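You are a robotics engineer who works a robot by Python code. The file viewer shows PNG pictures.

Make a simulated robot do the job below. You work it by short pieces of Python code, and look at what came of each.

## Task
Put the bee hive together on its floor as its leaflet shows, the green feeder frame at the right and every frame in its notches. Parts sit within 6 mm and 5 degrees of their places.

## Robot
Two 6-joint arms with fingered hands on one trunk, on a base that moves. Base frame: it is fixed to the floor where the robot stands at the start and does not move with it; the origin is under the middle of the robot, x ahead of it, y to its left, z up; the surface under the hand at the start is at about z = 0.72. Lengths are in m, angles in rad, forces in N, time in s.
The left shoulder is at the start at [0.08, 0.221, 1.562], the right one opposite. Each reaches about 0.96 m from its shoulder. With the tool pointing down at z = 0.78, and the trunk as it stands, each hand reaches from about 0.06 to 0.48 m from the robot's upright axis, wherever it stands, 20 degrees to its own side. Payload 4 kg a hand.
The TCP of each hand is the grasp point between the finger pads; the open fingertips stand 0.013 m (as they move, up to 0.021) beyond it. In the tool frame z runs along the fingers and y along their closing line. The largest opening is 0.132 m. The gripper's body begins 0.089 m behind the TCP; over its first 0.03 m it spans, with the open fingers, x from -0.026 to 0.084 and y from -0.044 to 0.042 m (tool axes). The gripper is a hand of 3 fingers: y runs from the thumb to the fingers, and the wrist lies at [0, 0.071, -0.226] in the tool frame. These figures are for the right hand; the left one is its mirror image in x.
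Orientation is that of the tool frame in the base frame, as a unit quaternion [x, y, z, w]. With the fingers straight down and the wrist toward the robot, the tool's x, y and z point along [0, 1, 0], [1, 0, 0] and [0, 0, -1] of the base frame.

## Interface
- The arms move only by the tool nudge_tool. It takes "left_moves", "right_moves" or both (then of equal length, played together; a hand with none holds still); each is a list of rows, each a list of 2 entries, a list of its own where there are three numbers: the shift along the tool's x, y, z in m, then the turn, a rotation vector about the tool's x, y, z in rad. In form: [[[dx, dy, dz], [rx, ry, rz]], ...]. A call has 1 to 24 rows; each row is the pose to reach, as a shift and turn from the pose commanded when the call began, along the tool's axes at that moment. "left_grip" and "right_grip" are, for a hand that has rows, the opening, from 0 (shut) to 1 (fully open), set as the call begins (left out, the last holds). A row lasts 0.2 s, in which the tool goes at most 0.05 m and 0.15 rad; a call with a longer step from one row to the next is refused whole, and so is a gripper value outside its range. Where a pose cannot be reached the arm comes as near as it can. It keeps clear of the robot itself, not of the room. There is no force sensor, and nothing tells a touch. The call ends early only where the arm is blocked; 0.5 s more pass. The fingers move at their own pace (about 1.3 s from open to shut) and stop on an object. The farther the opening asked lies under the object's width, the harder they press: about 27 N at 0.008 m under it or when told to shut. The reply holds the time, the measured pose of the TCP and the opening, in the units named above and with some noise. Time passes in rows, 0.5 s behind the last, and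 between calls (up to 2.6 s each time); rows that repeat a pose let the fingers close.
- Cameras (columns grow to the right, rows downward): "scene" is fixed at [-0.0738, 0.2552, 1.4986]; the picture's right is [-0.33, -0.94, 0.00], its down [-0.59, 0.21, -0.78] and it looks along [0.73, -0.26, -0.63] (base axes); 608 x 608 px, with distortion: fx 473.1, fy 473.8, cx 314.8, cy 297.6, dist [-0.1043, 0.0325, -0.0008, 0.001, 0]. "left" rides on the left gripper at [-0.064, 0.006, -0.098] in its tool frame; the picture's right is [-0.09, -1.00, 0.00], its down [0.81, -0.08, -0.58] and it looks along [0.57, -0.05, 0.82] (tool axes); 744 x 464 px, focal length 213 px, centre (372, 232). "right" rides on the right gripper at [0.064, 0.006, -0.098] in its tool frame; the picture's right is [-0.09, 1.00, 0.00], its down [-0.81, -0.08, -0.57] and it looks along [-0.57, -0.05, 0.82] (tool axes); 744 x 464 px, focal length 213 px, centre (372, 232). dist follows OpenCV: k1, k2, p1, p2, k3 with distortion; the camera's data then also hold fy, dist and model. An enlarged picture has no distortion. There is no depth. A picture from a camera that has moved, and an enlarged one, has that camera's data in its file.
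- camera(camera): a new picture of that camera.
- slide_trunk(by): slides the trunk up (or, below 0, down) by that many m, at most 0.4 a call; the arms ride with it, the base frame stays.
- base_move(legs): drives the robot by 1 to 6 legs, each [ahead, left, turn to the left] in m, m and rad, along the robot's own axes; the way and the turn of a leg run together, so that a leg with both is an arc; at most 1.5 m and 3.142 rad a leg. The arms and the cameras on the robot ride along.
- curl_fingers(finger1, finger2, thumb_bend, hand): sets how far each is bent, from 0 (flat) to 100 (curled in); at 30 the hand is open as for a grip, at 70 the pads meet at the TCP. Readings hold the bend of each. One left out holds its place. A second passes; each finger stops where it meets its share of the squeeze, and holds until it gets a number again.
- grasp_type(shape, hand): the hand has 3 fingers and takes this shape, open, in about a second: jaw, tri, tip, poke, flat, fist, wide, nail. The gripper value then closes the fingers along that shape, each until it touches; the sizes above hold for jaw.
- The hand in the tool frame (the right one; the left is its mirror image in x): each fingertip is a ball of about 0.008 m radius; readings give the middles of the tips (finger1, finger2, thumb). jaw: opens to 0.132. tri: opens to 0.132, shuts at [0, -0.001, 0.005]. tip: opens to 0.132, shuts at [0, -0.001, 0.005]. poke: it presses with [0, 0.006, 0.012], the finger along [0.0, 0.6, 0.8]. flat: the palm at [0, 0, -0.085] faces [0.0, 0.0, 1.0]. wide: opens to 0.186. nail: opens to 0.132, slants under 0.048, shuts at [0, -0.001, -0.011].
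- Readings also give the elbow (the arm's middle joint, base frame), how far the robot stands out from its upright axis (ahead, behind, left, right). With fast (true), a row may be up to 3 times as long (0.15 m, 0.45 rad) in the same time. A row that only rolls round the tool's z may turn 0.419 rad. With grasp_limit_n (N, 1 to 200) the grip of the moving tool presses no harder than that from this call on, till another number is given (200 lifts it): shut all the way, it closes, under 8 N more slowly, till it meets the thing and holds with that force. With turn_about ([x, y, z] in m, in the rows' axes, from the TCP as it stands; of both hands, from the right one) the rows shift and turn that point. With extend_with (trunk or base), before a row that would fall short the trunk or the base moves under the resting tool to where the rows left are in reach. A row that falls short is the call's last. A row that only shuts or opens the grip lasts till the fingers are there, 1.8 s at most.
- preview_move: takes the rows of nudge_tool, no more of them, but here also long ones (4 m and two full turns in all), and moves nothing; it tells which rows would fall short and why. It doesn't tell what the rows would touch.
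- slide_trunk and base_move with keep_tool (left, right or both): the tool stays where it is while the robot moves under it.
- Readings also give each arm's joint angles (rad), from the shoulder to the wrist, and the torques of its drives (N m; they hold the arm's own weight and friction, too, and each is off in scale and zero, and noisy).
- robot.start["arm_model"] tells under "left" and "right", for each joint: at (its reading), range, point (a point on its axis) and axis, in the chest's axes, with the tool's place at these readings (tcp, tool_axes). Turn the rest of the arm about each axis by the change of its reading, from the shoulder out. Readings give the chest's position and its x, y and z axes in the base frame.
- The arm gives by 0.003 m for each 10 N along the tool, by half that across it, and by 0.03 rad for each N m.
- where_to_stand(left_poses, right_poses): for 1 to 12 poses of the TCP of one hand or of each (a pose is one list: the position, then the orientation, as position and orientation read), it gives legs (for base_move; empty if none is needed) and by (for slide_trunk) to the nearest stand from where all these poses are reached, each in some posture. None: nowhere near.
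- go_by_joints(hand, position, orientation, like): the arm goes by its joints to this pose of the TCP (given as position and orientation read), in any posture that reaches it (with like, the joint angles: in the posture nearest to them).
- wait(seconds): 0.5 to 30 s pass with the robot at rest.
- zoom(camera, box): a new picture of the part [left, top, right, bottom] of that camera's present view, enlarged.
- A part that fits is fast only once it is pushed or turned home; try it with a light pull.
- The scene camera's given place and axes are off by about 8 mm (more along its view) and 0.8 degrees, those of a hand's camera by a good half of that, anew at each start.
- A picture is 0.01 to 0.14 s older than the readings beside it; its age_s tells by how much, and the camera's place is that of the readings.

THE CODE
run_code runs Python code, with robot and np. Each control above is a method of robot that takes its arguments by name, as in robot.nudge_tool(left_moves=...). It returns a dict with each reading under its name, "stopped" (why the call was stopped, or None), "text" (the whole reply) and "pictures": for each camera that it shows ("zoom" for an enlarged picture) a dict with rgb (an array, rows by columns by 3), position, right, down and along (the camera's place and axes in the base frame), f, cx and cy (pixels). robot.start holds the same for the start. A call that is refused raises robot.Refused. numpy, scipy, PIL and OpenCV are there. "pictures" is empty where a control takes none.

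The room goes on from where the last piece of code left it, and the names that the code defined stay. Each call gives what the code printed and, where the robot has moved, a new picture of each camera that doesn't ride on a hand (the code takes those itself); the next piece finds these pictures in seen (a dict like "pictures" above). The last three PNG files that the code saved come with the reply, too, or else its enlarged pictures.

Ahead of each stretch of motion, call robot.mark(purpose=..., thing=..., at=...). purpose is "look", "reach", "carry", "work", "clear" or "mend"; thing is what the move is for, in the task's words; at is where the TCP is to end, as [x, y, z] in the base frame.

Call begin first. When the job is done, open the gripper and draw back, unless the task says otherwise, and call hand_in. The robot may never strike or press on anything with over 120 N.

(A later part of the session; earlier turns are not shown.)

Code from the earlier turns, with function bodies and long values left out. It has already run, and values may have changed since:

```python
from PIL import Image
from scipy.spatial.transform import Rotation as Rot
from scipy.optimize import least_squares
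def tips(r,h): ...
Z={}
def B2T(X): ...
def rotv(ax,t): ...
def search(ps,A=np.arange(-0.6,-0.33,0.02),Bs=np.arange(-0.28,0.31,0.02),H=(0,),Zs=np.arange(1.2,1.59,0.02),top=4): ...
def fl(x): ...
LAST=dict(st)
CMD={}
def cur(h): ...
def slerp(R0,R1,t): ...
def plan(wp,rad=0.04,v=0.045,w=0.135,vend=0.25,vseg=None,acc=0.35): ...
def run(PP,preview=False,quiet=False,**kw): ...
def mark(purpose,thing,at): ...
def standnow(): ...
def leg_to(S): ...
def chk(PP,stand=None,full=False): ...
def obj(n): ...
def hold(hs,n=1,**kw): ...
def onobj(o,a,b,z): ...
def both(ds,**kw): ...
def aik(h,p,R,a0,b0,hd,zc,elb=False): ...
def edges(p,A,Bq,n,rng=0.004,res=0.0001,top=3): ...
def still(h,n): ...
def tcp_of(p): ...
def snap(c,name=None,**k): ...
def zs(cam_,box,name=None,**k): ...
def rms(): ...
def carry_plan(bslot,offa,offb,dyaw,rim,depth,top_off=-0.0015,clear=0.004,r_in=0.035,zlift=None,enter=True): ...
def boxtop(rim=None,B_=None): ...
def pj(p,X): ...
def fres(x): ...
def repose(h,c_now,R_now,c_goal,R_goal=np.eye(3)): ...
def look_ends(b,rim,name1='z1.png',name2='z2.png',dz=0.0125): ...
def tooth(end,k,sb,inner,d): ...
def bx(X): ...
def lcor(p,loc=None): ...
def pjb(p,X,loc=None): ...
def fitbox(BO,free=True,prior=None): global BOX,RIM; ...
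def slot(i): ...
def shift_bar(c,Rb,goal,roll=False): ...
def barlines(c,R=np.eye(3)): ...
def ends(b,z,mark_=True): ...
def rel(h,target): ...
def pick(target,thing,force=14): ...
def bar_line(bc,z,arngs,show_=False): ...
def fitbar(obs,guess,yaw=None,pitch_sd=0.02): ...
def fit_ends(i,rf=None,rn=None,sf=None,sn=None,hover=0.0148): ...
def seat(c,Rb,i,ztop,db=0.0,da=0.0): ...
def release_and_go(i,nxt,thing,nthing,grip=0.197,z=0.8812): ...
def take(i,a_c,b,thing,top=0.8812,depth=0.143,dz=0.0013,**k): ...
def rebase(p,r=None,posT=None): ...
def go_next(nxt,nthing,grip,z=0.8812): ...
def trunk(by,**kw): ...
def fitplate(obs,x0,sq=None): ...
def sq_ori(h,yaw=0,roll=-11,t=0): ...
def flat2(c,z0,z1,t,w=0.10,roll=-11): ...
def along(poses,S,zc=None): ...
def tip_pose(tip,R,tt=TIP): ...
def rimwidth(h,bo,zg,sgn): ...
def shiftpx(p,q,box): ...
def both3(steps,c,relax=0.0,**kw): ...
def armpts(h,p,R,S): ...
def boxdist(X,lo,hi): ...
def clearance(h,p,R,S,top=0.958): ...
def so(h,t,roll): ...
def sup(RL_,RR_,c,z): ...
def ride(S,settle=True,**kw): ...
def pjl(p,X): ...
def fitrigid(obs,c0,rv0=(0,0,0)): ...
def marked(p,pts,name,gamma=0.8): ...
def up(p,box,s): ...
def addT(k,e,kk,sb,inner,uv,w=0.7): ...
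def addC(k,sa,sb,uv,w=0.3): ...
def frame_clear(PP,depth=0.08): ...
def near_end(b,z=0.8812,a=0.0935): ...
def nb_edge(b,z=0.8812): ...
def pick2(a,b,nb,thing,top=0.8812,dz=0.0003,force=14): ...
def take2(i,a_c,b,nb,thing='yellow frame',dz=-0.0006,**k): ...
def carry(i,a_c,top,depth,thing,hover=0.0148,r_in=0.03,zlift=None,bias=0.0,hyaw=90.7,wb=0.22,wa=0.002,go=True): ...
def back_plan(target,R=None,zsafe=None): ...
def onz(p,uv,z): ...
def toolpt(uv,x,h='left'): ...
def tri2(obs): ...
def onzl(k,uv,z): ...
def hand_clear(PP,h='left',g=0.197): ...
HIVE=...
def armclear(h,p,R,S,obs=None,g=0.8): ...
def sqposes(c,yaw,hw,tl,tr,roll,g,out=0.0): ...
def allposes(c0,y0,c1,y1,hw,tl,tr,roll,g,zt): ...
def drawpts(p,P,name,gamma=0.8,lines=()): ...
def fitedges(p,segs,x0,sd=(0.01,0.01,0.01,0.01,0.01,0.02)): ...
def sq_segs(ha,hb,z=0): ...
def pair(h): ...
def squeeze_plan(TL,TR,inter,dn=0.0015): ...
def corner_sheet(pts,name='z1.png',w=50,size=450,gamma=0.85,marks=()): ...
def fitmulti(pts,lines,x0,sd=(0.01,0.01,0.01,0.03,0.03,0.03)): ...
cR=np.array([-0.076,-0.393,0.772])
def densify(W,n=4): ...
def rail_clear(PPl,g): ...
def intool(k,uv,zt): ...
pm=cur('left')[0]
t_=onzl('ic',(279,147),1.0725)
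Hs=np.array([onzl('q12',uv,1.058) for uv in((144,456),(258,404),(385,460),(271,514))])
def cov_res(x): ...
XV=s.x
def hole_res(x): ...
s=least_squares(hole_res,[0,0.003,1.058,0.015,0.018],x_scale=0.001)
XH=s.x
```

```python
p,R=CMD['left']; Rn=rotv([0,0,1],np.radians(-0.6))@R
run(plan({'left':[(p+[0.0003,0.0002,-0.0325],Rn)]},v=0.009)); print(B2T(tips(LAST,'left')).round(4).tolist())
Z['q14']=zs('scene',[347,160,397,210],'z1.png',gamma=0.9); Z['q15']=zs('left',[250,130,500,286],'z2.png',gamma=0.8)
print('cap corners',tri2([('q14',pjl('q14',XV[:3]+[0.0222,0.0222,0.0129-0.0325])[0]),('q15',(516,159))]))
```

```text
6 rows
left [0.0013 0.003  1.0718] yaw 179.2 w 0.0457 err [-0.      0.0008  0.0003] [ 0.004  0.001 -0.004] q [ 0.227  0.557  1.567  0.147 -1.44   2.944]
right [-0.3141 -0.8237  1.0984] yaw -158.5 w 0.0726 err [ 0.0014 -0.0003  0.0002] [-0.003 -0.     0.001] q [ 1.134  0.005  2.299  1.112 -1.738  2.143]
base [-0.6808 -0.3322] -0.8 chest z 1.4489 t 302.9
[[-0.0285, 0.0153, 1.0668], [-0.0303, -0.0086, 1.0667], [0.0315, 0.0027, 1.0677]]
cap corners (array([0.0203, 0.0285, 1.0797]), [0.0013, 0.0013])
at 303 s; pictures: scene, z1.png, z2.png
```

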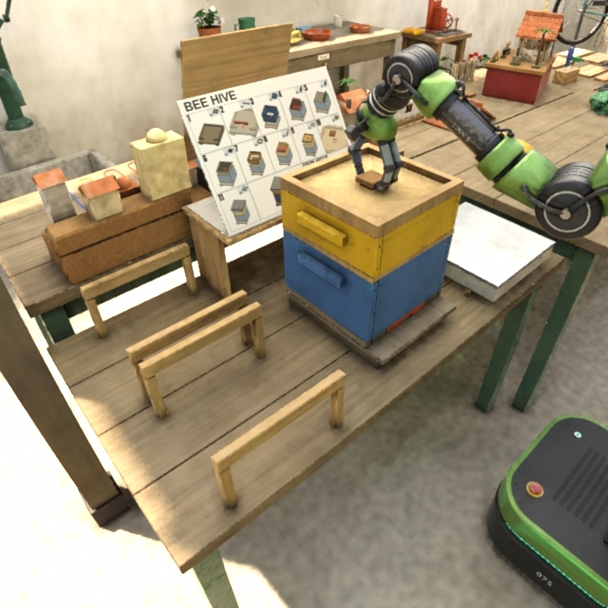

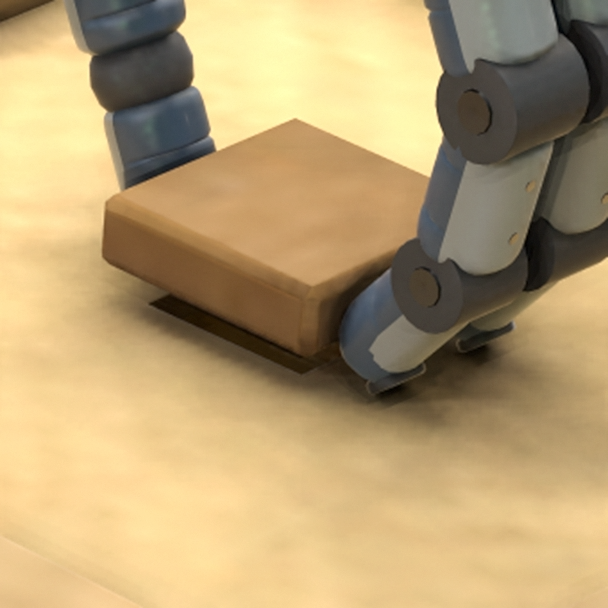

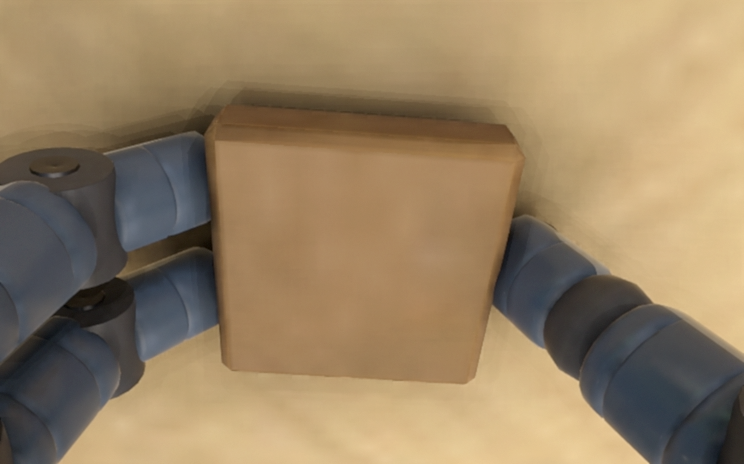

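```python
h_,t_,s_,l_,bv=XV[6:]
def cfit(ks,kl,ps,pl_):
    ids_s=[(h_-bv,h_-bv,t_),(-h_+bv,h_-bv,t_),(h_-bv,-h_+bv,t_),(-h_+bv,h_,t_-bv),(-h_+bv,h_,bv),(h_-bv,h_,t_-bv),(h_-bv,h_,bv)]
    ids_l=[(-h_+bv,h_-bv,t_),(h_-bv,h_-bv,t_),(-h_+bv,h_,bv),(h_-bv,h_,bv),(-h_+bv,-h_+bv,t_)]
    return fitmulti([(ks,X,uv) for X,uv in zip(ids_s,ps) if uv]+[(kl,X,uv) for X,uv in zip(ids_l,pl_) if uv],[],np.r_[XV[:2],1.066,XV[3:6]],sd=(0.01,0.01,0.01,0.02,0.02,0.03))
x=cfit('q14','q15',[(118,193),(315,287),(296,118),(302,298),(301,355),(105,203),(102,257)],[(216,140),(516,160),(227,105),(506,124),(232,369)])
print('hole',XH[:3], 'hole corners predicted in q14',pjl('q14',[XH[:3]+[0.0179,0.0179,0],XH[:3]+[-0.0179,0.0179,0]]).round(0),'seen (148,304),(305,374)')
Z['q16']=zs('scene',[354,176,384,196],'z1.png',gamma=0.5)
```

```text
centre [-0.0008  0.0058  1.0664] rpy [ 1.   -2.57  1.35] res mm [-1.4 -0.  -1.8  0.5 -2.5  0.3 -0.7  0.4 -1.8 -0.  -0.3 -0.  -0.8 -0.1 -1.1  1.5 -1.2  1.4 -0.3  1.4 -1.1  1.2 -0.2  0.6]
hole [-0.0013  0.0035  1.0591] hole corners predicted in q14 [[145. 304.]
 [297. 376.]] seen (148,304),(305,374)
at 303 s; pictures: z1.png
```

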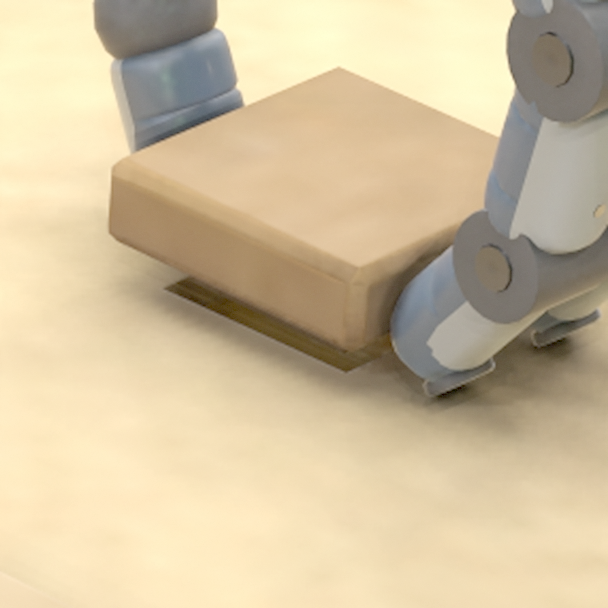

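```python
p,R=CMD['left']
run({'left':[(p+[-0.0005,-0.0026,-0.0004],R),(p+[-0.0005,-0.0026,-0.0012],R)]})
if abs(cur('left')[0][1]-0.0007)<0.0013:
    mark('clear','brown cover',p+[0,0,0.04]); hold(['left'],left_grip=0.47,grasp_limit_n=200)
print(B2T(tips(LAST,'left')).round(4).tolist())
Z['q17']=zs('scene',[347,160,397,210],'z1.png',gamma=0.9); Z['q18']=zs('left',[250,130,500,286],'z2.png',gamma=0.8)
```

```text
2 rows
left [ 0.0009 -0.0001  1.0702] yaw 179.2 w 0.0457 err [ 0.0001  0.0003 -0.0001] [ 0.004  0.001 -0.004] q [ 0.223  0.552  1.573  0.143 -1.44   2.948]
right [-0.3141 -0.8237  1.0984] yaw -158.5 w 0.0726 err [ 0.0014 -0.0003  0.0002] [-0.003 -0.     0.001] q [ 1.134  0.005  2.299  1.112 -1.738  2.143]
base [-0.6808 -0.3322] -0.8 chest z 1.449 t 303.5
1 rows
left [0.0002 0.0007 1.0695] yaw 179.2 w 0.0497 err [-0.0006  0.0011 -0.0008] [ 0.003  0.002 -0.004] q [ 0.222  0.553  1.569  0.143 -1.438  2.948]
right [-0.3143 -0.8239  1.0983] yaw -158.5 w 0.0726 err [ 0.0012 -0.0005  0.0001] [-0.003 -0.     0.001] q [ 1.133  0.005  2.299  1.112 -1.738  2.143]
base [-0.6808 -0.3322] -0.8 chest z 1.4489 t 305.2
[[-0.0317, 0.0129, 1.0654], [-0.0327, -0.0106, 1.0651], [0.0314, -0.0001, 1.0675]]
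at 306 s; pictures: scene, z1.png, z2.png
```

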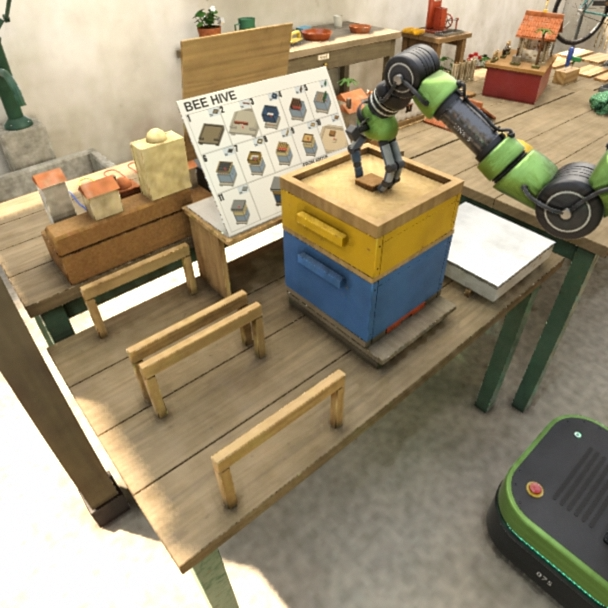

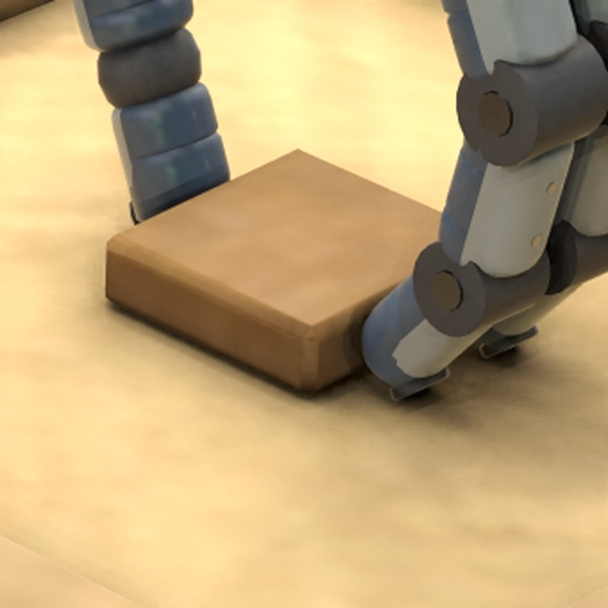

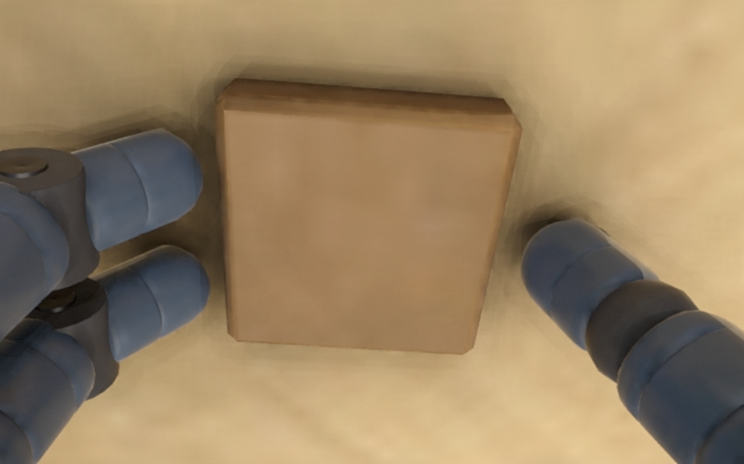

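```python
x=cfit('q17','q18',[(120,235),(313,326),(298,149),(302,338),(303,388),(107,243),(106,297)],[(224,109),(514,132),(238,79),(504,99),(238,341)])
print('hole',XH[:3],np.degrees(XH[3]))
Z['rfS']=zs('scene',[430,185,570,325],'z1.png',gamma=1.0); Z['rfR']=snap('right','r.png'); print(obj('R'))
PR=[onobj(obj('R'),sa*0.1511,sb*0.1518,z) for sa in(-1,1) for sb in(-1,1) for z in(0.743,0.795)]; drawpts(Z['rfS'],PR,'z1.png',gamma=1.3)
```

```text
centre [-0.0015  0.0059  1.06  ] rpy [-0.09 -2.02  1.76] res mm [-2.  -0.4 -1.5  0.3 -3.4  0.9 -0.8  0.1 -2.   0.7 -0.8  0.  -1.5 -0.1 -1.4  2.3 -0.8  1.1 -1.3  2.1 -0.8  1.1 -0.3  1.8]
hole [-0.0013  0.0035  1.0591] 0.1736674602827034
[-0.0762 -0.393  -0.0091]
at 306 s; pictures: r.png, z1.png
```

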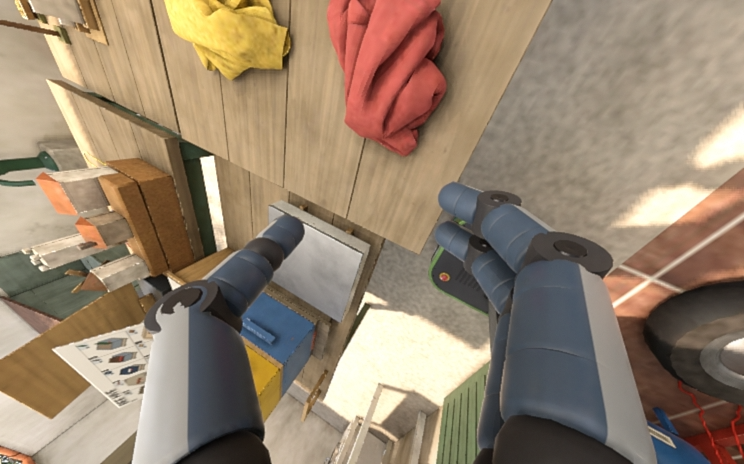

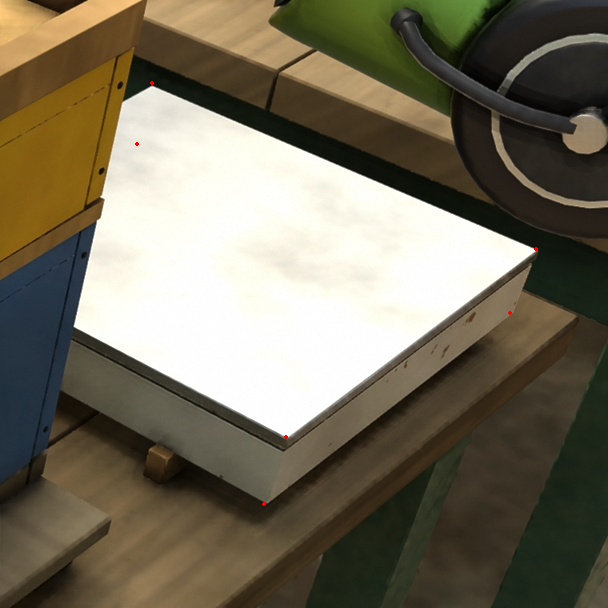

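```python
S4=np.r_[standnow(),LAST['chest position'][2]]
def rposes(c,yaw,tl,tr,rl,rr,g,out=0.0,off=0.012,hw=0.152):
    tt=np.array([0,0.008+0.066*g,0.005]); Rz=rotv([0,0,1],np.radians(yaw)); o=[]
    for h,sg,t,r in(('left',1,tl,rl),('right',-1,tr,rr)):
        R=sq_ori(h,yaw,r,t); o.append((h,)+tip_pose(np.array(c)+Rz@[-sg*off,sg*(hw+0.008+out),0],R,tt))
    return o
def mg(ps,S): return [round(float(aik(h,p,R,*[np.array([v]) for v in S])[0][0]),2) for h,p,R in ps]
zt=1.073+0.015+0.029; zf=1.073+0.007-0.023
for tl_,tr_,rl,rr,g_ in[(36,36,-21,-21,0.9),(42,40,-22,-22,0.92),(45,45,-22,-22,0.97)]:
    a=(tl_,tr_,rl,rr,g_)
    A=rposes(cR,-0.5,*a); A0=rposes(cR,-0.5,*a,out=0.012); B_=rposes([cR[0],cR[1],zt],-0.5,*a); C_=rposes([0,0.002,zt],0.7,*a); D_=rposes([0,0.002,zf],0.7,*a); E_=rposes([0,0.002,zf+0.05],0.7,*a,out=0.02)
    th=[(p+R@[0,-0.009-0.066*g_,0.004]).round(3).tolist() for h,p,R in A]
    print(a,'thumbs',th,'clear',armclear('left',A[0][1],A[0][2],S4),armclear('left',A0[0][1],A0[0][2],S4))
    print('  here',[mg(x_,S4) for x_ in(A0,A,B_,C_,D_,E_)])
    print('  one stand',fl(search(A+A0+B_+C_+D_+E_,A=np.arange(-0.74,-0.4,0.02),Bs=np.arange(-0.36,0.0,0.02),Zs=np.arange(1.43,1.59,0.02),top=2)))
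    print('  place stand',fl(search(C_+D_+E_,A=np.arange(-0.74,-0.4,0.02),Bs=np.arange(-0.36,0.1,0.02),Zs=[1.45],top=2)), 'side-step',mg(C_,(S4[0]+0.076,S4[1]+0.395,0,1.45)))
```

```text
(36, 36, -21, -21, 0.9) thumbs [[-0.117, -0.359, 0.812], [-0.093, -0.426, 0.812]] clear (0.012, 11) (0.011, 11)
  here [[0.4, 0.29], [0.4, 0.3], [0.39, 0.23], [-0.07, 0.56], [-0.03, 0.47], [-0.08, 0.6]]
  one stand [(0.07, -0.74, -0.24, 0.0, 1.43), (0.07, -0.72, -0.22, 0.0, 1.43)]
  place stand [(0.38, -0.74, 0.0, 0.0, 1.45), (0.36, -0.72, 0.0, 0.0, 1.45)] side-step [0.4, 0.21]
(42, 40, -22, -22, 0.92) thumbs [[-0.123, -0.361, 0.811], [-0.098, -0.425, 0.812]] clear (0.028, 11) (0.027, 11)
  here [[0.39, 0.28], [0.39, 0.29], [0.37, 0.26], [-0.04, 0.6], [-0.01, 0.5], [-0.06, 0.64]]
  one stand [(0.1, -0.72, -0.22, 0.0, 1.43), (0.09, -0.7, -0.22, 0.0, 1.45)]
  place stand [(0.42, -0.74, 0.0, 0.0, 1.45), (0.4, -0.72, 0.0, 0.0, 1.45)] side-step [0.37, 0.24]
(45, 45, -22, -22, 0.97) thumbs [[-0.127, -0.367, 0.811], [-0.103, -0.419, 0.811]] clear (0.037, 11) (0.036, 11)
  here [[0.39, 0.28], [0.39, 0.29], [0.35, 0.31], [-0.03, 0.64], [0.01, 0.53], [-0.04, 0.67]]
  one stand [(0.12, -0.72, -0.22, 0.0, 1.43), (0.1, -0.7, -0.22, 0.0, 1.45)]
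  place stand [(0.46, -0.74, 0.0, 0.0, 1.45), (0.44, -0.72, 0.0, 0.0, 1.45)] side-step [0.35, 0.29]
at 306 s; pictures: none, as the robot has not moved
```

```python
for z in(0.72,0.75,0.78,0.81): print(z,onzl('kR',(655,37),z)[1],onzl('kR',(621,323),z)[1],onzl('rfR',(421,254),z)[:2],onzl('rfR',(250,172),z)[1],onzl('rfS',(281,70),z)[1])
prm=(40,38,-22,-22,0.92); cR=np.array([-0.076,-0.393,0.770])
HV=rposes(cR+[0,0,0.052],-0.5,*prm,out=0.012)
pL,RL=CMD['left']; pR,RR=CMD['right']
(_,hl,Hl),(_,hr,Hr)=HV
WL=[(pL+[0,0,0.045],RL),(np.array([-0.06,-0.17,1.135]),slerp(RL,Hl,0.45)),(np.array([-0.11,-0.31,1.06]),slerp(RL,Hl,0.85)),(hl+[-0.02,-0.005,0.06],Hl),(hl,Hl)]
WR=[(pR+[0.01,0.015,-0.01],slerp(RR,Hr,0.05)),(pR+(hr-pR)*0.4+[0,0,0.03],slerp(RR,Hr,0.45)),(pR+(hr-pR)*0.7+[0,0,0.04],slerp(RR,Hr,0.85)),(hr+[-0.02,-0.02,0.06],Hr),(hr,Hr)]
PP=plan({'left':WL,'right':WR},rad=[0.02,0.07,0.07,0.04],v=0.046,vseg=[0.03,0.046,0.046,0.046,0.03],acc=0.3)
chk(PP); print([armclear('left',p,R,S4)[0] for p,R in PP['left']])
tp=lambda p,R,g=0.92:[p+R@x_ for x_ in([0.012,0.008+0.066*g,0.005],[-0.012,0.008+0.066*g,0.005],[0,-0.009-0.066*g,0.004])]
print([round(float(boxdist(np.array(tp(p,R)),*HIVE['hive']).min()-0.01),3) for p,R in PP['left']])
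print([round(float(np.linalg.norm(tp(*a_)[2]-tp(*b_)[2])),2) for a_,b_ in zip(PP['left'],PP['right'])])
run(PP,preview=True)
```

```text
0.72 -0.6991 -0.7231 [-0.3572 -0.5737] -0.5719 -0.7777
0.75 -0.6712 -0.6921 [-0.3561 -0.5936] -0.5919 -0.7217
0.78 -0.6433 -0.6612 [-0.3551 -0.6135] -0.6119 -0.6658
0.81 -0.6153 -0.6302 [-0.354  -0.6335] -0.632 -0.6099
left min margin 0.40 at row 10 of 20; max pitch 1.55; min elbow z 1.07
right min margin 0.23 at row 1 of 20; max pitch 1.74; min elbow z 1.07
[0.053, 0.076, 0.077, 0.077, 0.076, 0.075, 0.072, 0.066, 0.057, 0.051, 0.051, 0.059, 0.071, 0.08, 0.058, 0.043, 0.039, 0.033, 0.025, 0.022]
[0.002, 0.025, 0.026, 0.025, 0.024, 0.023, 0.021, 0.015, 0.012, 0.015, 0.034, 0.057, 0.077, 0.091, 0.091, 0.086, 0.082, 0.08, 0.078, 0.077]
[0.85, 0.82, 0.76, 0.7, 0.64, 0.59, 0.53, 0.47, 0.42, 0.37, 0.32, 0.27, 0.22, 0.17, 0.14, 0.12, 0.11, 0.1, 0.09, 0.09]
20 rows; every row is in reach
left fingertips at the last pose, as now bent (base frame): [[0.742, -0.421, 0.839], [0.725, -0.428, 0.823], [0.741, -0.498, 0.854]]
right fingertips at the last pose, as now bent (base frame): [[0.876, -0.683, 0.836], [0.858, -0.69, 0.822], [0.816, -0.618, 0.856]]
at 306 s; pictures: scene
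```

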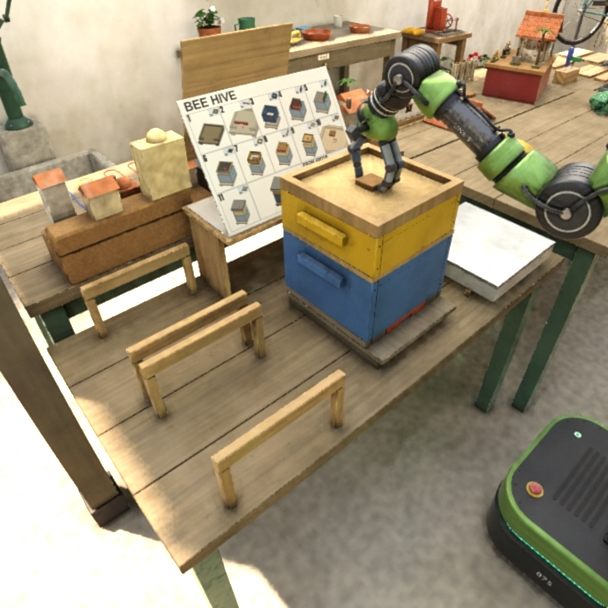

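```python
mark('clear','brown cover',pL+[0,0,0.03])
run(plan({'left':[(pL+[0,0,0.028],RL)]},v=0.025),quiet=True); print(LAST['left_width'])
WL=[(pL+[-0.005,-0.02,0.062],slerp(RL,Hl,0.05)),(np.array([-0.06,-0.17,1.155]),slerp(RL,Hl,0.45)),(np.array([-0.11,-0.31,1.07]),slerp(RL,Hl,0.85)),(hl+[-0.02,-0.005,0.06],Hl),(hl,Hl)]
PP=plan({'left':WL,'right':WR},rad=[0.02,0.07,0.07,0.04],v=0.046,vseg=[0.04,0.046,0.046,0.046,0.03],acc=0.3)
c1=min(armclear('left',p,R,S4)[0] for p,R in PP['left']); c2=min(float(boxdist(np.array(tp(p,R)),*HIVE['hive']).min()-0.01) for p,R in PP['left']); print(c1,c2)
if c1>0.015 and c2>0.018 and 'every row' in run(PP,preview=True)['text']:
    mark('reach','roof',rposes(cR,-0.5,*prm)[0][1]); run(PP,left_grip=0.92,right_grip=0.92)
    print(B2T(tips(LAST,'left')).round(4).tolist(),B2T(tips(LAST,'right')).round(4).tolist())
    Z['rL']=snap('left'); Z['rR']=snap('right'); o=obj('R')
    PC=[onobj(o,a_,sb*0.1518,z) for a_ in np.linspace(-1,1,7)*0.1511 for sb in(-1,1) for z in(0.795,)]
    drawpts(Z['rL'],PC,'l.png',gamma=1.2); drawpts(Z['rR'],PC,'r.png',gamma=1.2); Z['cvF']=zs('scene',[347,160,397,210],'z1.png')
```

```text
0.063
0.022 0.025864901651613266
19 rows; every row is in reach
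left fingertips at the last pose, as now bent (base frame): [[0.742, -0.419, 0.837], [0.725, -0.425, 0.821], [0.741, -0.498, 0.854]]
right fingertips at the last pose, as now bent (base frame): [[0.876, -0.683, 0.836], [0.858, -0.69, 0.822], [0.816, -0.618, 0.856]]
19 rows
left [-0.1082 -0.282   0.8443] yaw 74.7 w 0.1213 err [-0.0016  0.0006 -0.001 ] [ 0.001  0.001 -0.005] q [-0.033  0.012  1.405  1.236 -1.178  0.792]
right [-0.0847 -0.5038  0.8451] yaw -76.4 w 0.1224 err [-0.001  -0.0008 -0.0008] [-0.002 -0.003  0.002] q [ 0.227  0.127  1.283  1.206 -1.431  0.723]
base [-0.6808 -0.3322] -0.8 chest z 1.4489 t 311.0
[[-0.079, -0.2197, 0.8288], [-0.0973, -0.2206, 0.8134], [-0.1248, -0.3487, 0.8615]] [[-0.0566, -0.566, 0.8287], [-0.0754, -0.5651, 0.8128], [-0.0985, -0.4376, 0.8623]]
at 311 s; pictures: scene, l.png, r.png, z1.png
```

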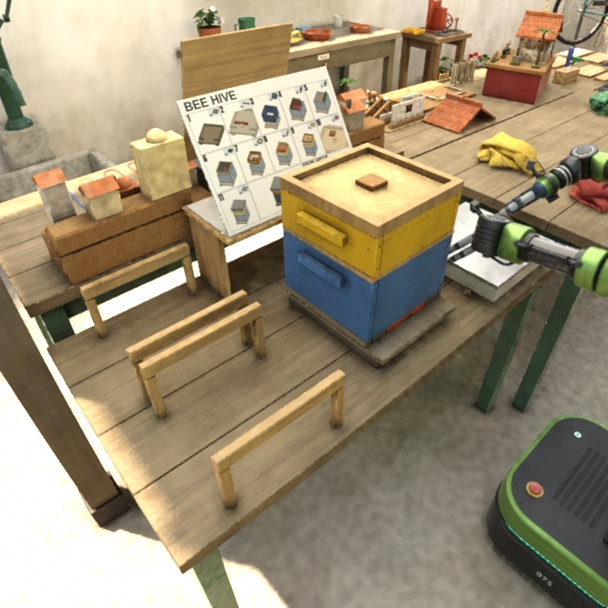

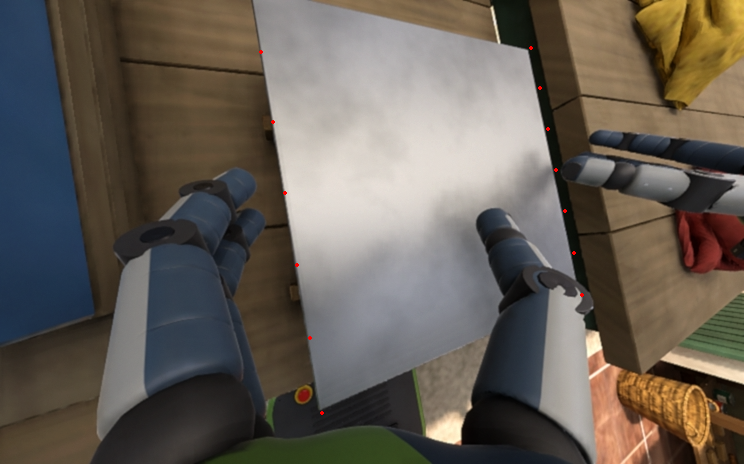

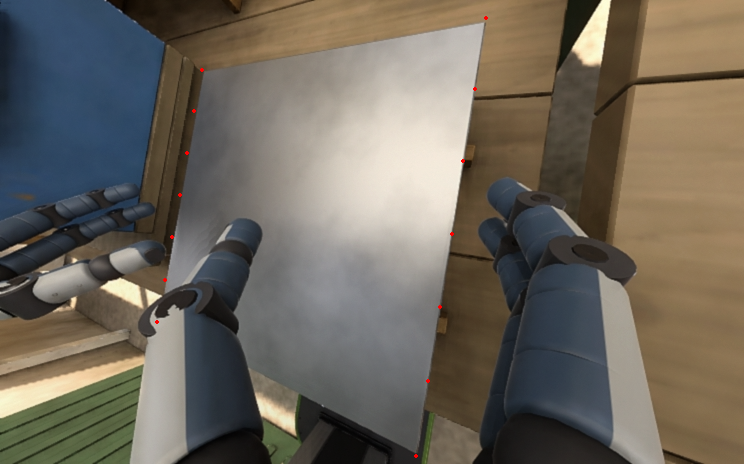

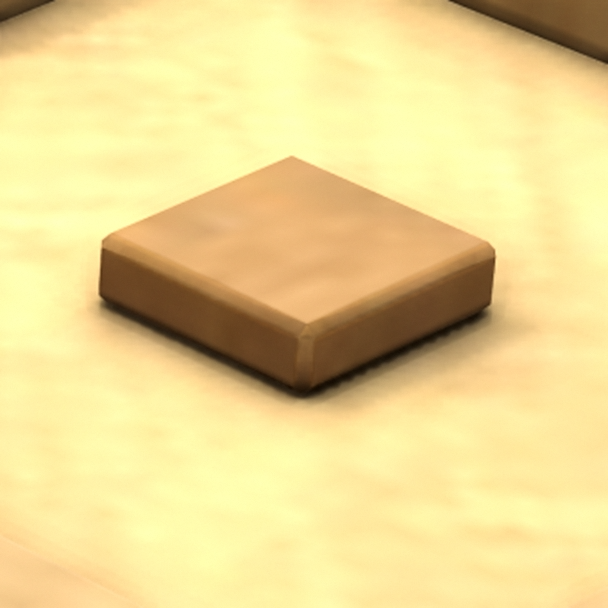

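```python
PP=squeeze_plan((-0.0865,-0.2345,0.770),(-0.0655,-0.5515,0.770),0.011); chk(PP); print(min(armclear('left',p,R,S4) for p,R in PP['left']))
tq=lambda:{h:np.array(LAST[h+'_joint torques']) for h in('left','right')}
run(PP)
print(B2T(tips(LAST,'left')).round(4).tolist(),B2T(tips(LAST,'right')).round(4).tolist(),LAST['left_fingertips'],LAST['right_fingertips'],tq())
Z['r0L']=snap('left'); Z['r0R']=snap('right'); Image.fromarray(np.concatenate([Z['r0L']['rgb'],Z['r0R']['rgb']],1)).save('z1.png'); Z['r0S']=zs('scene',[430,160,580,310],'z2.png',gamma=1.0)
```

```text
left min margin 0.38 at row 9 of 9; max pitch 1.16; min elbow z 1.07
right min margin 0.29 at row 6 of 9; max pitch 1.42; min elbow z 1.08
(0.02, 11)
9 rows
left [-0.1058 -0.3042  0.7943] yaw 75.5 w 0.1225 err [-0.0008  0.0037  0.0001] [0.014 0.001 0.008] q [-0.101  0.068  1.19   1.306 -1.054  0.651]
right [-0.0817 -0.4813  0.7935] yaw -77.0 w 0.1232 err [ 0.0015 -0.0033 -0.0017] [-0.012 -0.003 -0.008] q [ 0.168  0.169  1.075  1.243 -1.309  0.585]
base [-0.6809 -0.3322] -0.8 chest z 1.4503 t 313.3
[[-0.077, -0.2355, 0.779], [-0.0956, -0.2353, 0.7641], [-0.1215, -0.3714, 0.8107]] [[-0.0543, -0.5496, 0.7778], [-0.0731, -0.5498, 0.7628], [-0.0948, -0.4147, 0.81]] [[-0.0116, 0.0751, 0.003], [0.0123, 0.0749, 0.0025], [0.0009, -0.0708, 0.0034]] [[0.0122, 0.0742, 0.0031], [-0.0118, 0.0746, 0.0031], [-0.0005, -0.0697, 0.004]] {'left': array([-5.67, 11.85, -0.49,  9.7 ,  2.21, -1.29, -0.22]), 'right': array([-3.68,  9.66, -0.84,  8.2 ,  1.66, -2.07,  0.01])}
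at 313 s; pictures: scene, z1.png, z2.png
```

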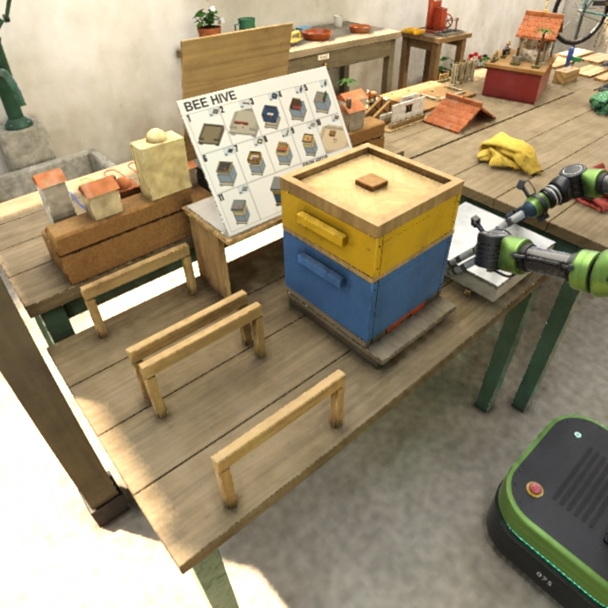

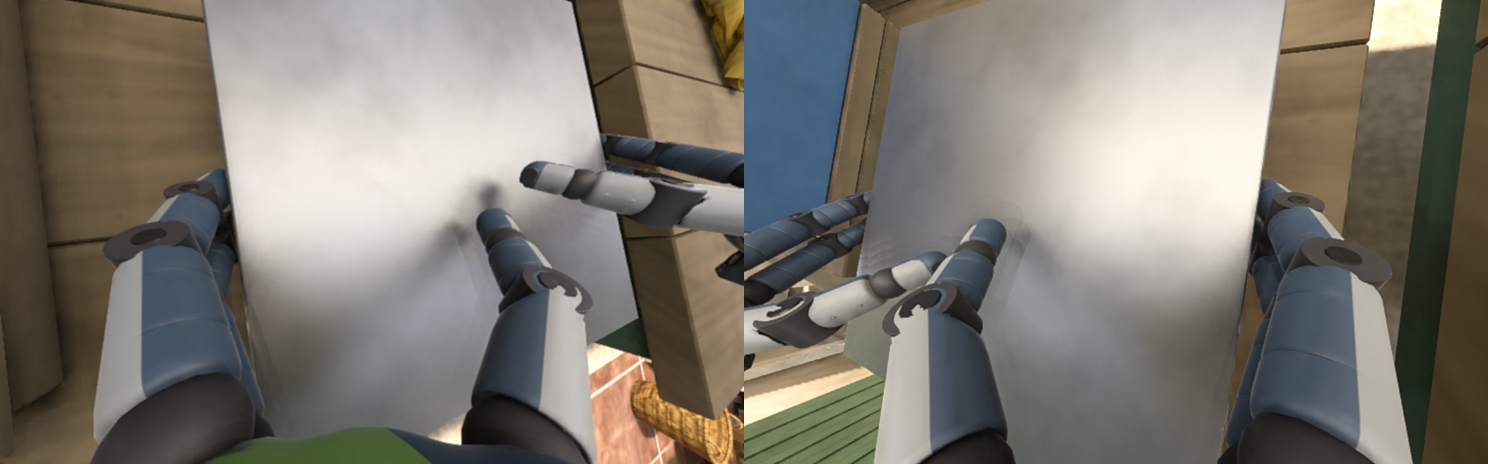

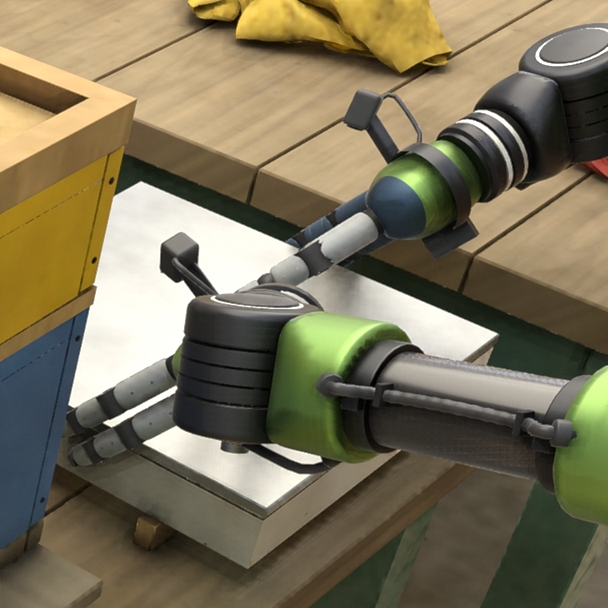

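```python
mark('carry','roof',rposes([0.0005,0.002,zf],0.7,*prm)[0][1])
run(both([[0,0,0.022]],v=0.009))
print(B2T(tips(LAST,'left')).round(4).tolist(),B2T(tips(LAST,'right')).round(4).tolist(),LAST['left_fingertips'],LAST['right_fingertips'],tq())
Z['r1L']=snap('left'); Z['r1R']=snap('right')
Image.fromarray(np.concatenate([np.concatenate([Z['r0'+s]['rgb'],Z['r1'+s]['rgb']],1) for s in 'LR'],0)).save('z1.png'); Z['r1S']=zs('scene',[430,160,580,310],'z2.png',gamma=1.0)
```

```text
5 rows
left [-0.1067 -0.3009  0.8125] yaw 76.2 w 0.1221 err [-0.0018  0.007  -0.0037] [0.01  0.01  0.018] q [-0.096  0.04   1.285  1.269 -1.073  0.733]
right [-0.0817 -0.4843  0.8152] yaw -77.4 w 0.1223 err [ 0.0015 -0.0063 -0.002 ] [-0.01   0.    -0.014] q [ 0.171  0.14   1.182  1.222 -1.333  0.663]
base [-0.6808 -0.3322] -0.8 chest z 1.4509 t 315.0
[[-0.0779, -0.2363, 0.7977], [-0.0971, -0.2351, 0.7817], [-0.1216, -0.3682, 0.8293]] [[-0.0553, -0.5508, 0.7993], [-0.0744, -0.5497, 0.7837], [-0.0944, -0.4177, 0.8319]] [[-0.0129, 0.071, 0.0043], [0.0122, 0.0722, 0.004], [0.0009, -0.0708, 0.0034]] [[0.0117, 0.0722, 0.0034], [-0.0129, 0.0717, 0.0042], [-0.0005, -0.0697, 0.004]] {'left': array([-10.74,  15.69,  -0.45,  14.16,   4.63,  -2.33,  -0.96]), 'right': array([-7.96,  9.96, -0.4 ,  9.36,  3.55, -3.82, -0.36])}
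at 315 s; pictures: scene, z1.png, z2.png
```

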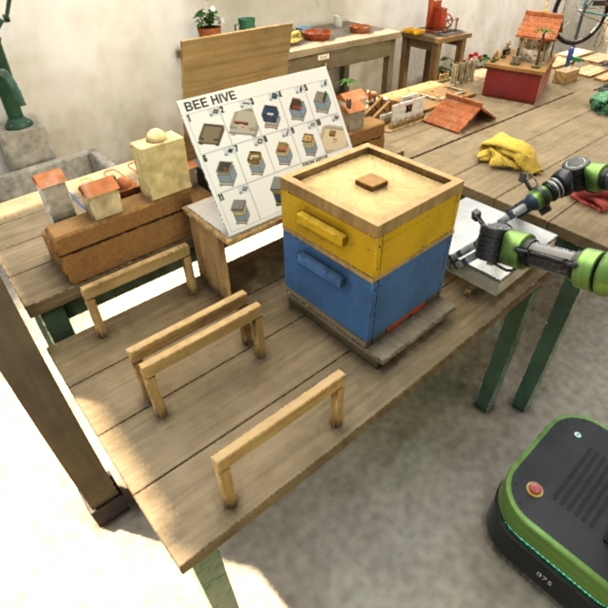

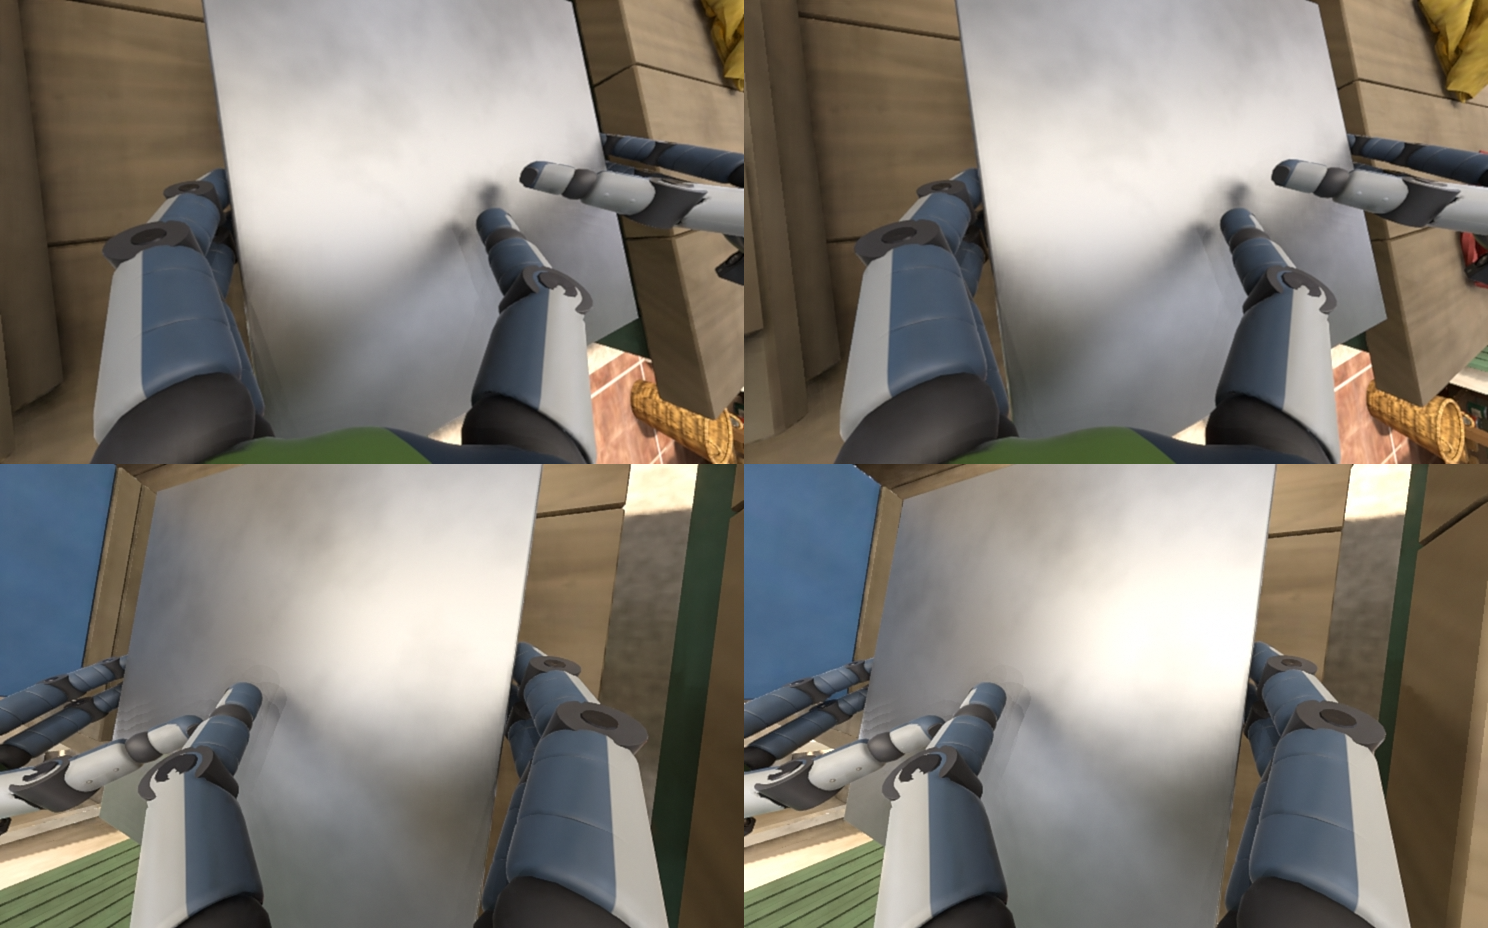

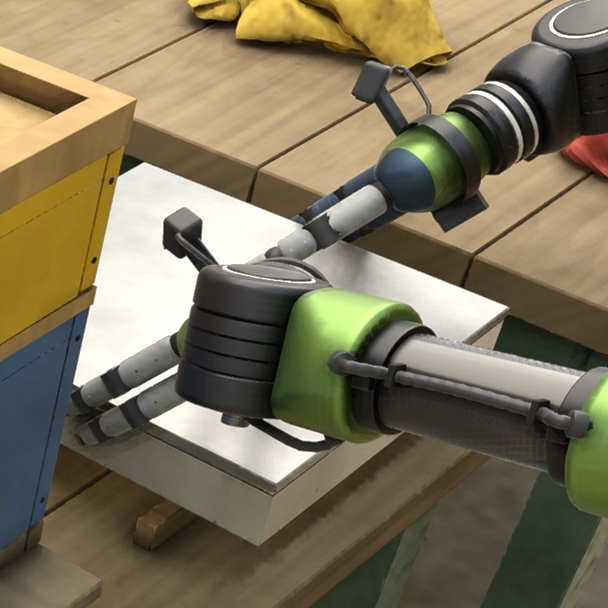

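```python
PP=both([[0,0,0.338]],v=0.036,acc=0.2); chk(PP); print(min(armclear('left',p,R,S4) for p,R in PP['left']))
if 'every row' in run(PP,preview=True)['text']:
    run(PP)
    print(B2T(tips(LAST,'left')).round(4).tolist(),B2T(tips(LAST,'right')).round(4).tolist(),LAST['left_fingertips'],LAST['right_fingertips'],tq())
    Z['r2L']=snap('left'); Z['r2R']=snap('right')
    Image.fromarray(np.concatenate([np.concatenate([Z['r1'+s]['rgb'],Z['r2'+s]['rgb']],1) for s in 'LR'],0)).save('z1.png'); Z['r2S']=zs('scene',[428,50,608,230],'z2.png',gamma=1.0)
```

```text
left min margin 0.37 at row 13 of 13; max pitch 1.53; min elbow z 1.08
right min margin 0.25 at row 13 of 13; max pitch 1.72; min elbow z 1.08
(0.023, 11)
13 rows; every row is in reach
left fingertips at the last pose, as now bent (base frame): [[0.748, -0.411, 1.138], [0.73, -0.418, 1.123], [0.756, -0.549, 1.171]]
right fingertips at the last pose, as now bent (base frame): [[0.881, -0.682, 1.139], [0.863, -0.689, 1.124], [0.793, -0.575, 1.173]]
13 rows
left [-0.1046 -0.3001  1.1502] yaw 76.6 w 0.1212 err [ 0.0003  0.0079 -0.004 ] [0.018 0.013 0.024] q [-0.098  0.173  2.161  0.986 -1.538  1.677]
right [-0.0803 -0.4875  1.1523] yaw -77.7 w 0.1223 err [ 0.0029 -0.0095 -0.0029] [-0.017  0.004 -0.018] q [ 0.176  0.262  2.053  1.173 -1.726  1.585]
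base [-0.6808 -0.3322] -0.8 chest z 1.4492 t 318.2
[[-0.0773, -0.2377, 1.1354], [-0.0954, -0.2364, 1.1199], [-0.1191, -0.3675, 1.1665]] [[-0.0534, -0.5508, 1.1365], [-0.0722, -0.549, 1.1219], [-0.0926, -0.4207, 1.1686]] [[-0.0118, 0.0685, 0.0049], [0.012, 0.0699, 0.0049], [0.0009, -0.0708, 0.0034]] [[0.0122, 0.0693, 0.0052], [-0.0116, 0.0679, 0.0058], [-0.0005, -0.0697, 0.004]] {'left': array([-14.44,  17.26,  -0.42,  11.19,   8.22,   1.87,  -1.02]), 'right': array([-11.46,  13.34,  -0.71,  10.34,   6.43,   0.94,  -0.29])}
at 318 s; pictures: scene, z1.png, z2.png
```

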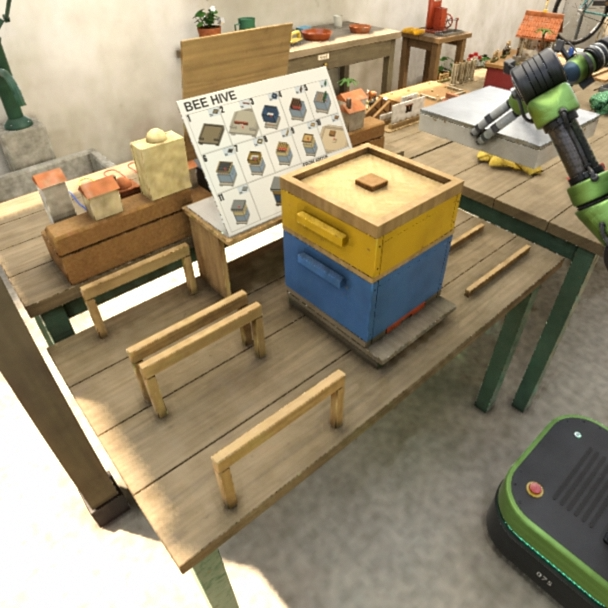

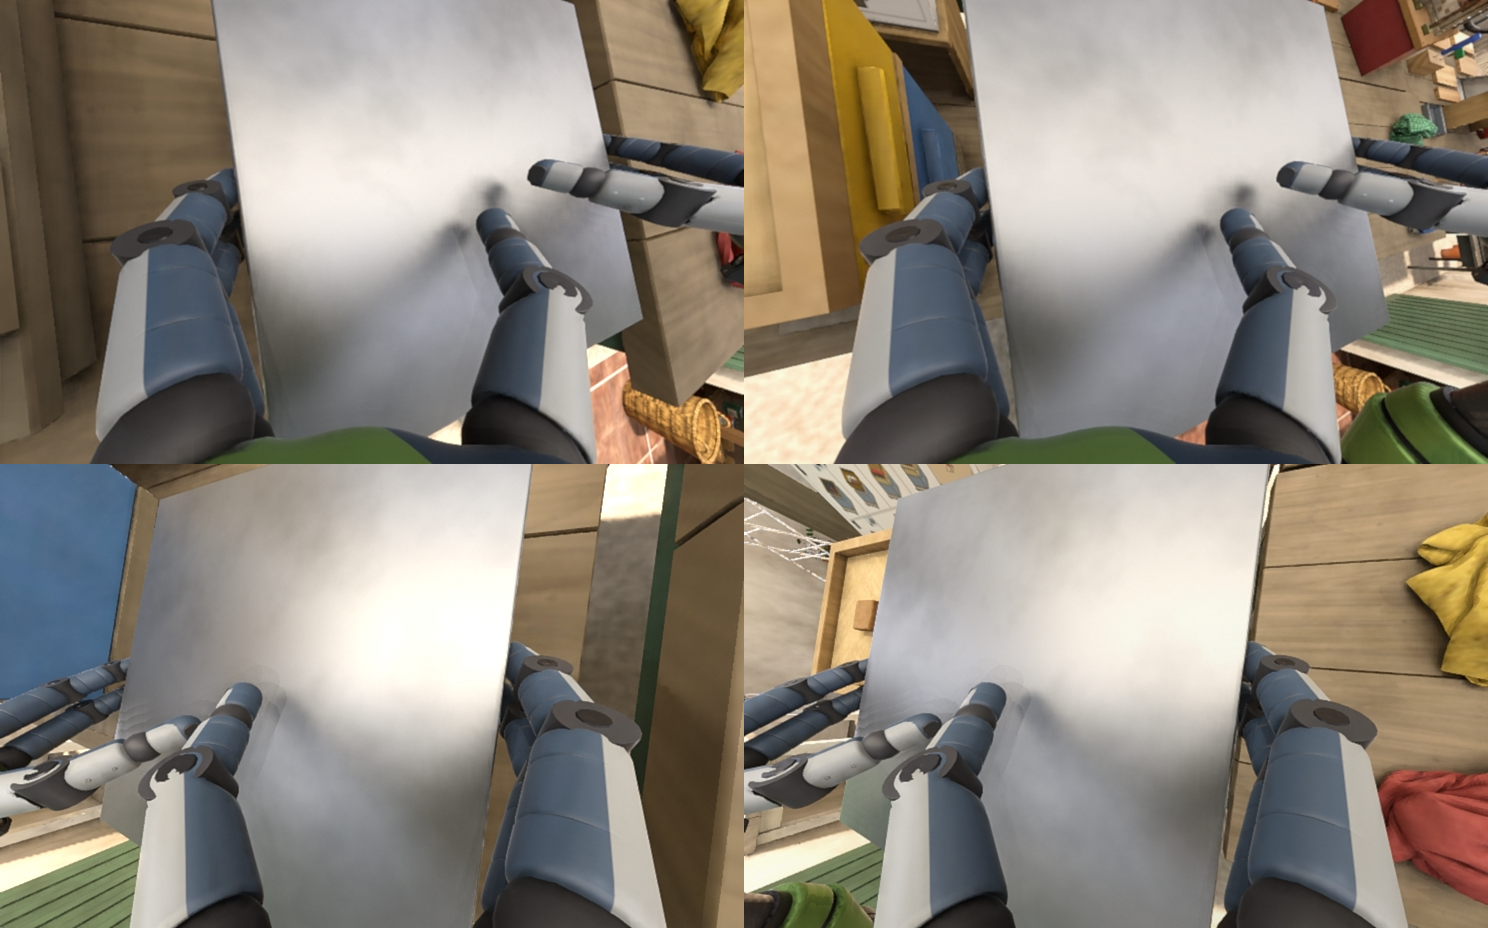

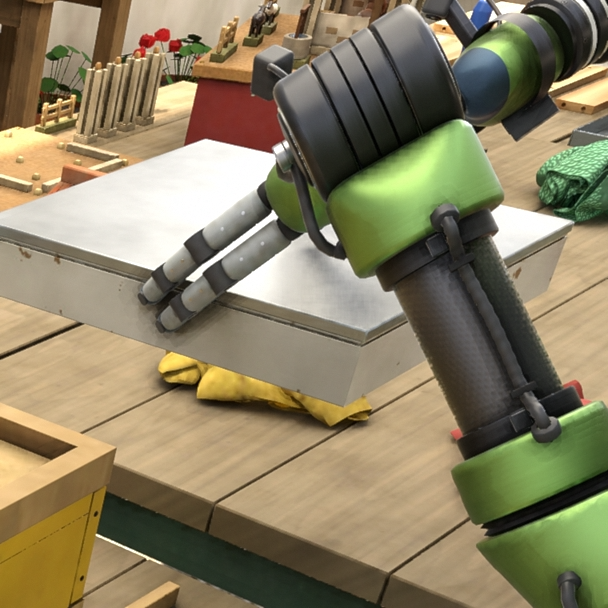

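```python
RA,RB,RHt=0.1511,0.1518,0.052
xr0=[-0.075,-0.394,1.10,0,0,-0.009]
x=fitmulti([('r2S',(-RA,RB,RHt),(364,333)),('r2S',(-RA,RB,0),(346,405)),('r2S',(-RA,-RB,RHt),(575,221)),('r2S',(-RA,-RB,0),(548,287)),('r2S',(RA,-RB,RHt),(208,139)),('r2L',(-RA,-RB,RHt),(644,322)),('r2R',(RA,RB,RHt),(154,38)),('r2R',(-RA,RB,RHt),(95,358))],[('r2S',(-RA,RB,0),(RA,RB,0),[(0,295)]),('r2L',(-RA,RB,RHt),(RA,RB,RHt),[(221,1),(262,330)]),('r2R',(-RA,-RB,RHt),(RA,-RB,RHt),[(527,1),(480,400)])],xr0); XR=x
R_=Rot.from_rotvec(x[3:]).as_matrix(); print('bottom corners z',[round(float((x[:3]+R_@[sa*RA,sb*RB,0])[2]),4) for sa in(1,-1) for sb in(1,-1)])
s0=standnow(); dy=np.radians(0.7)-x[5]; relv=rotv([0,0,1],dy)@np.r_[x[:2]-s0[:2],0]
S5=(0.0005-relv[0],0.0015-relv[1],s0[2]+dy); print(S5,leg_to(S5))
sh=np.array([S5[0]-s0[0],S5[1]-s0[1],0])
print([[armclear(h,CMD[h][0]+f*sh,CMD[h][1],(s0[0]+f*sh[0],s0[1]+f*sh[1],s0[2],1.45))[0] for f in np.linspace(0,1,6)] for h in CMD])
```

```text
centre [-0.077  -0.3954  1.0978] rpy [-0.25  1.   -0.45] res mm [ 2.4 -1.8 -2.   3.2 -0.2  0.3 -0.1  5.  -0.6 -0.2  8.1  2.5  0.1 -1.7  0.   0.5  2.  -2.5 -5.   0.3  5. ]
bottom corners z [1.0944, 1.0958, 1.0997, 1.1011]
(np.float64(-0.6044770509388966), np.float64(0.05252432566488557), np.float64(0.00604069781689235)) [0.0748315871840898, 0.3850598539379127, 0.020040697816892362]
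[[0.125, 0.087, 0.085, 0.085, 0.085, 0.086], [0.32, 0.251, 0.189, 0.142, 0.124, 0.093]]
at 318 s; pictures: none, as the robot has not moved
```

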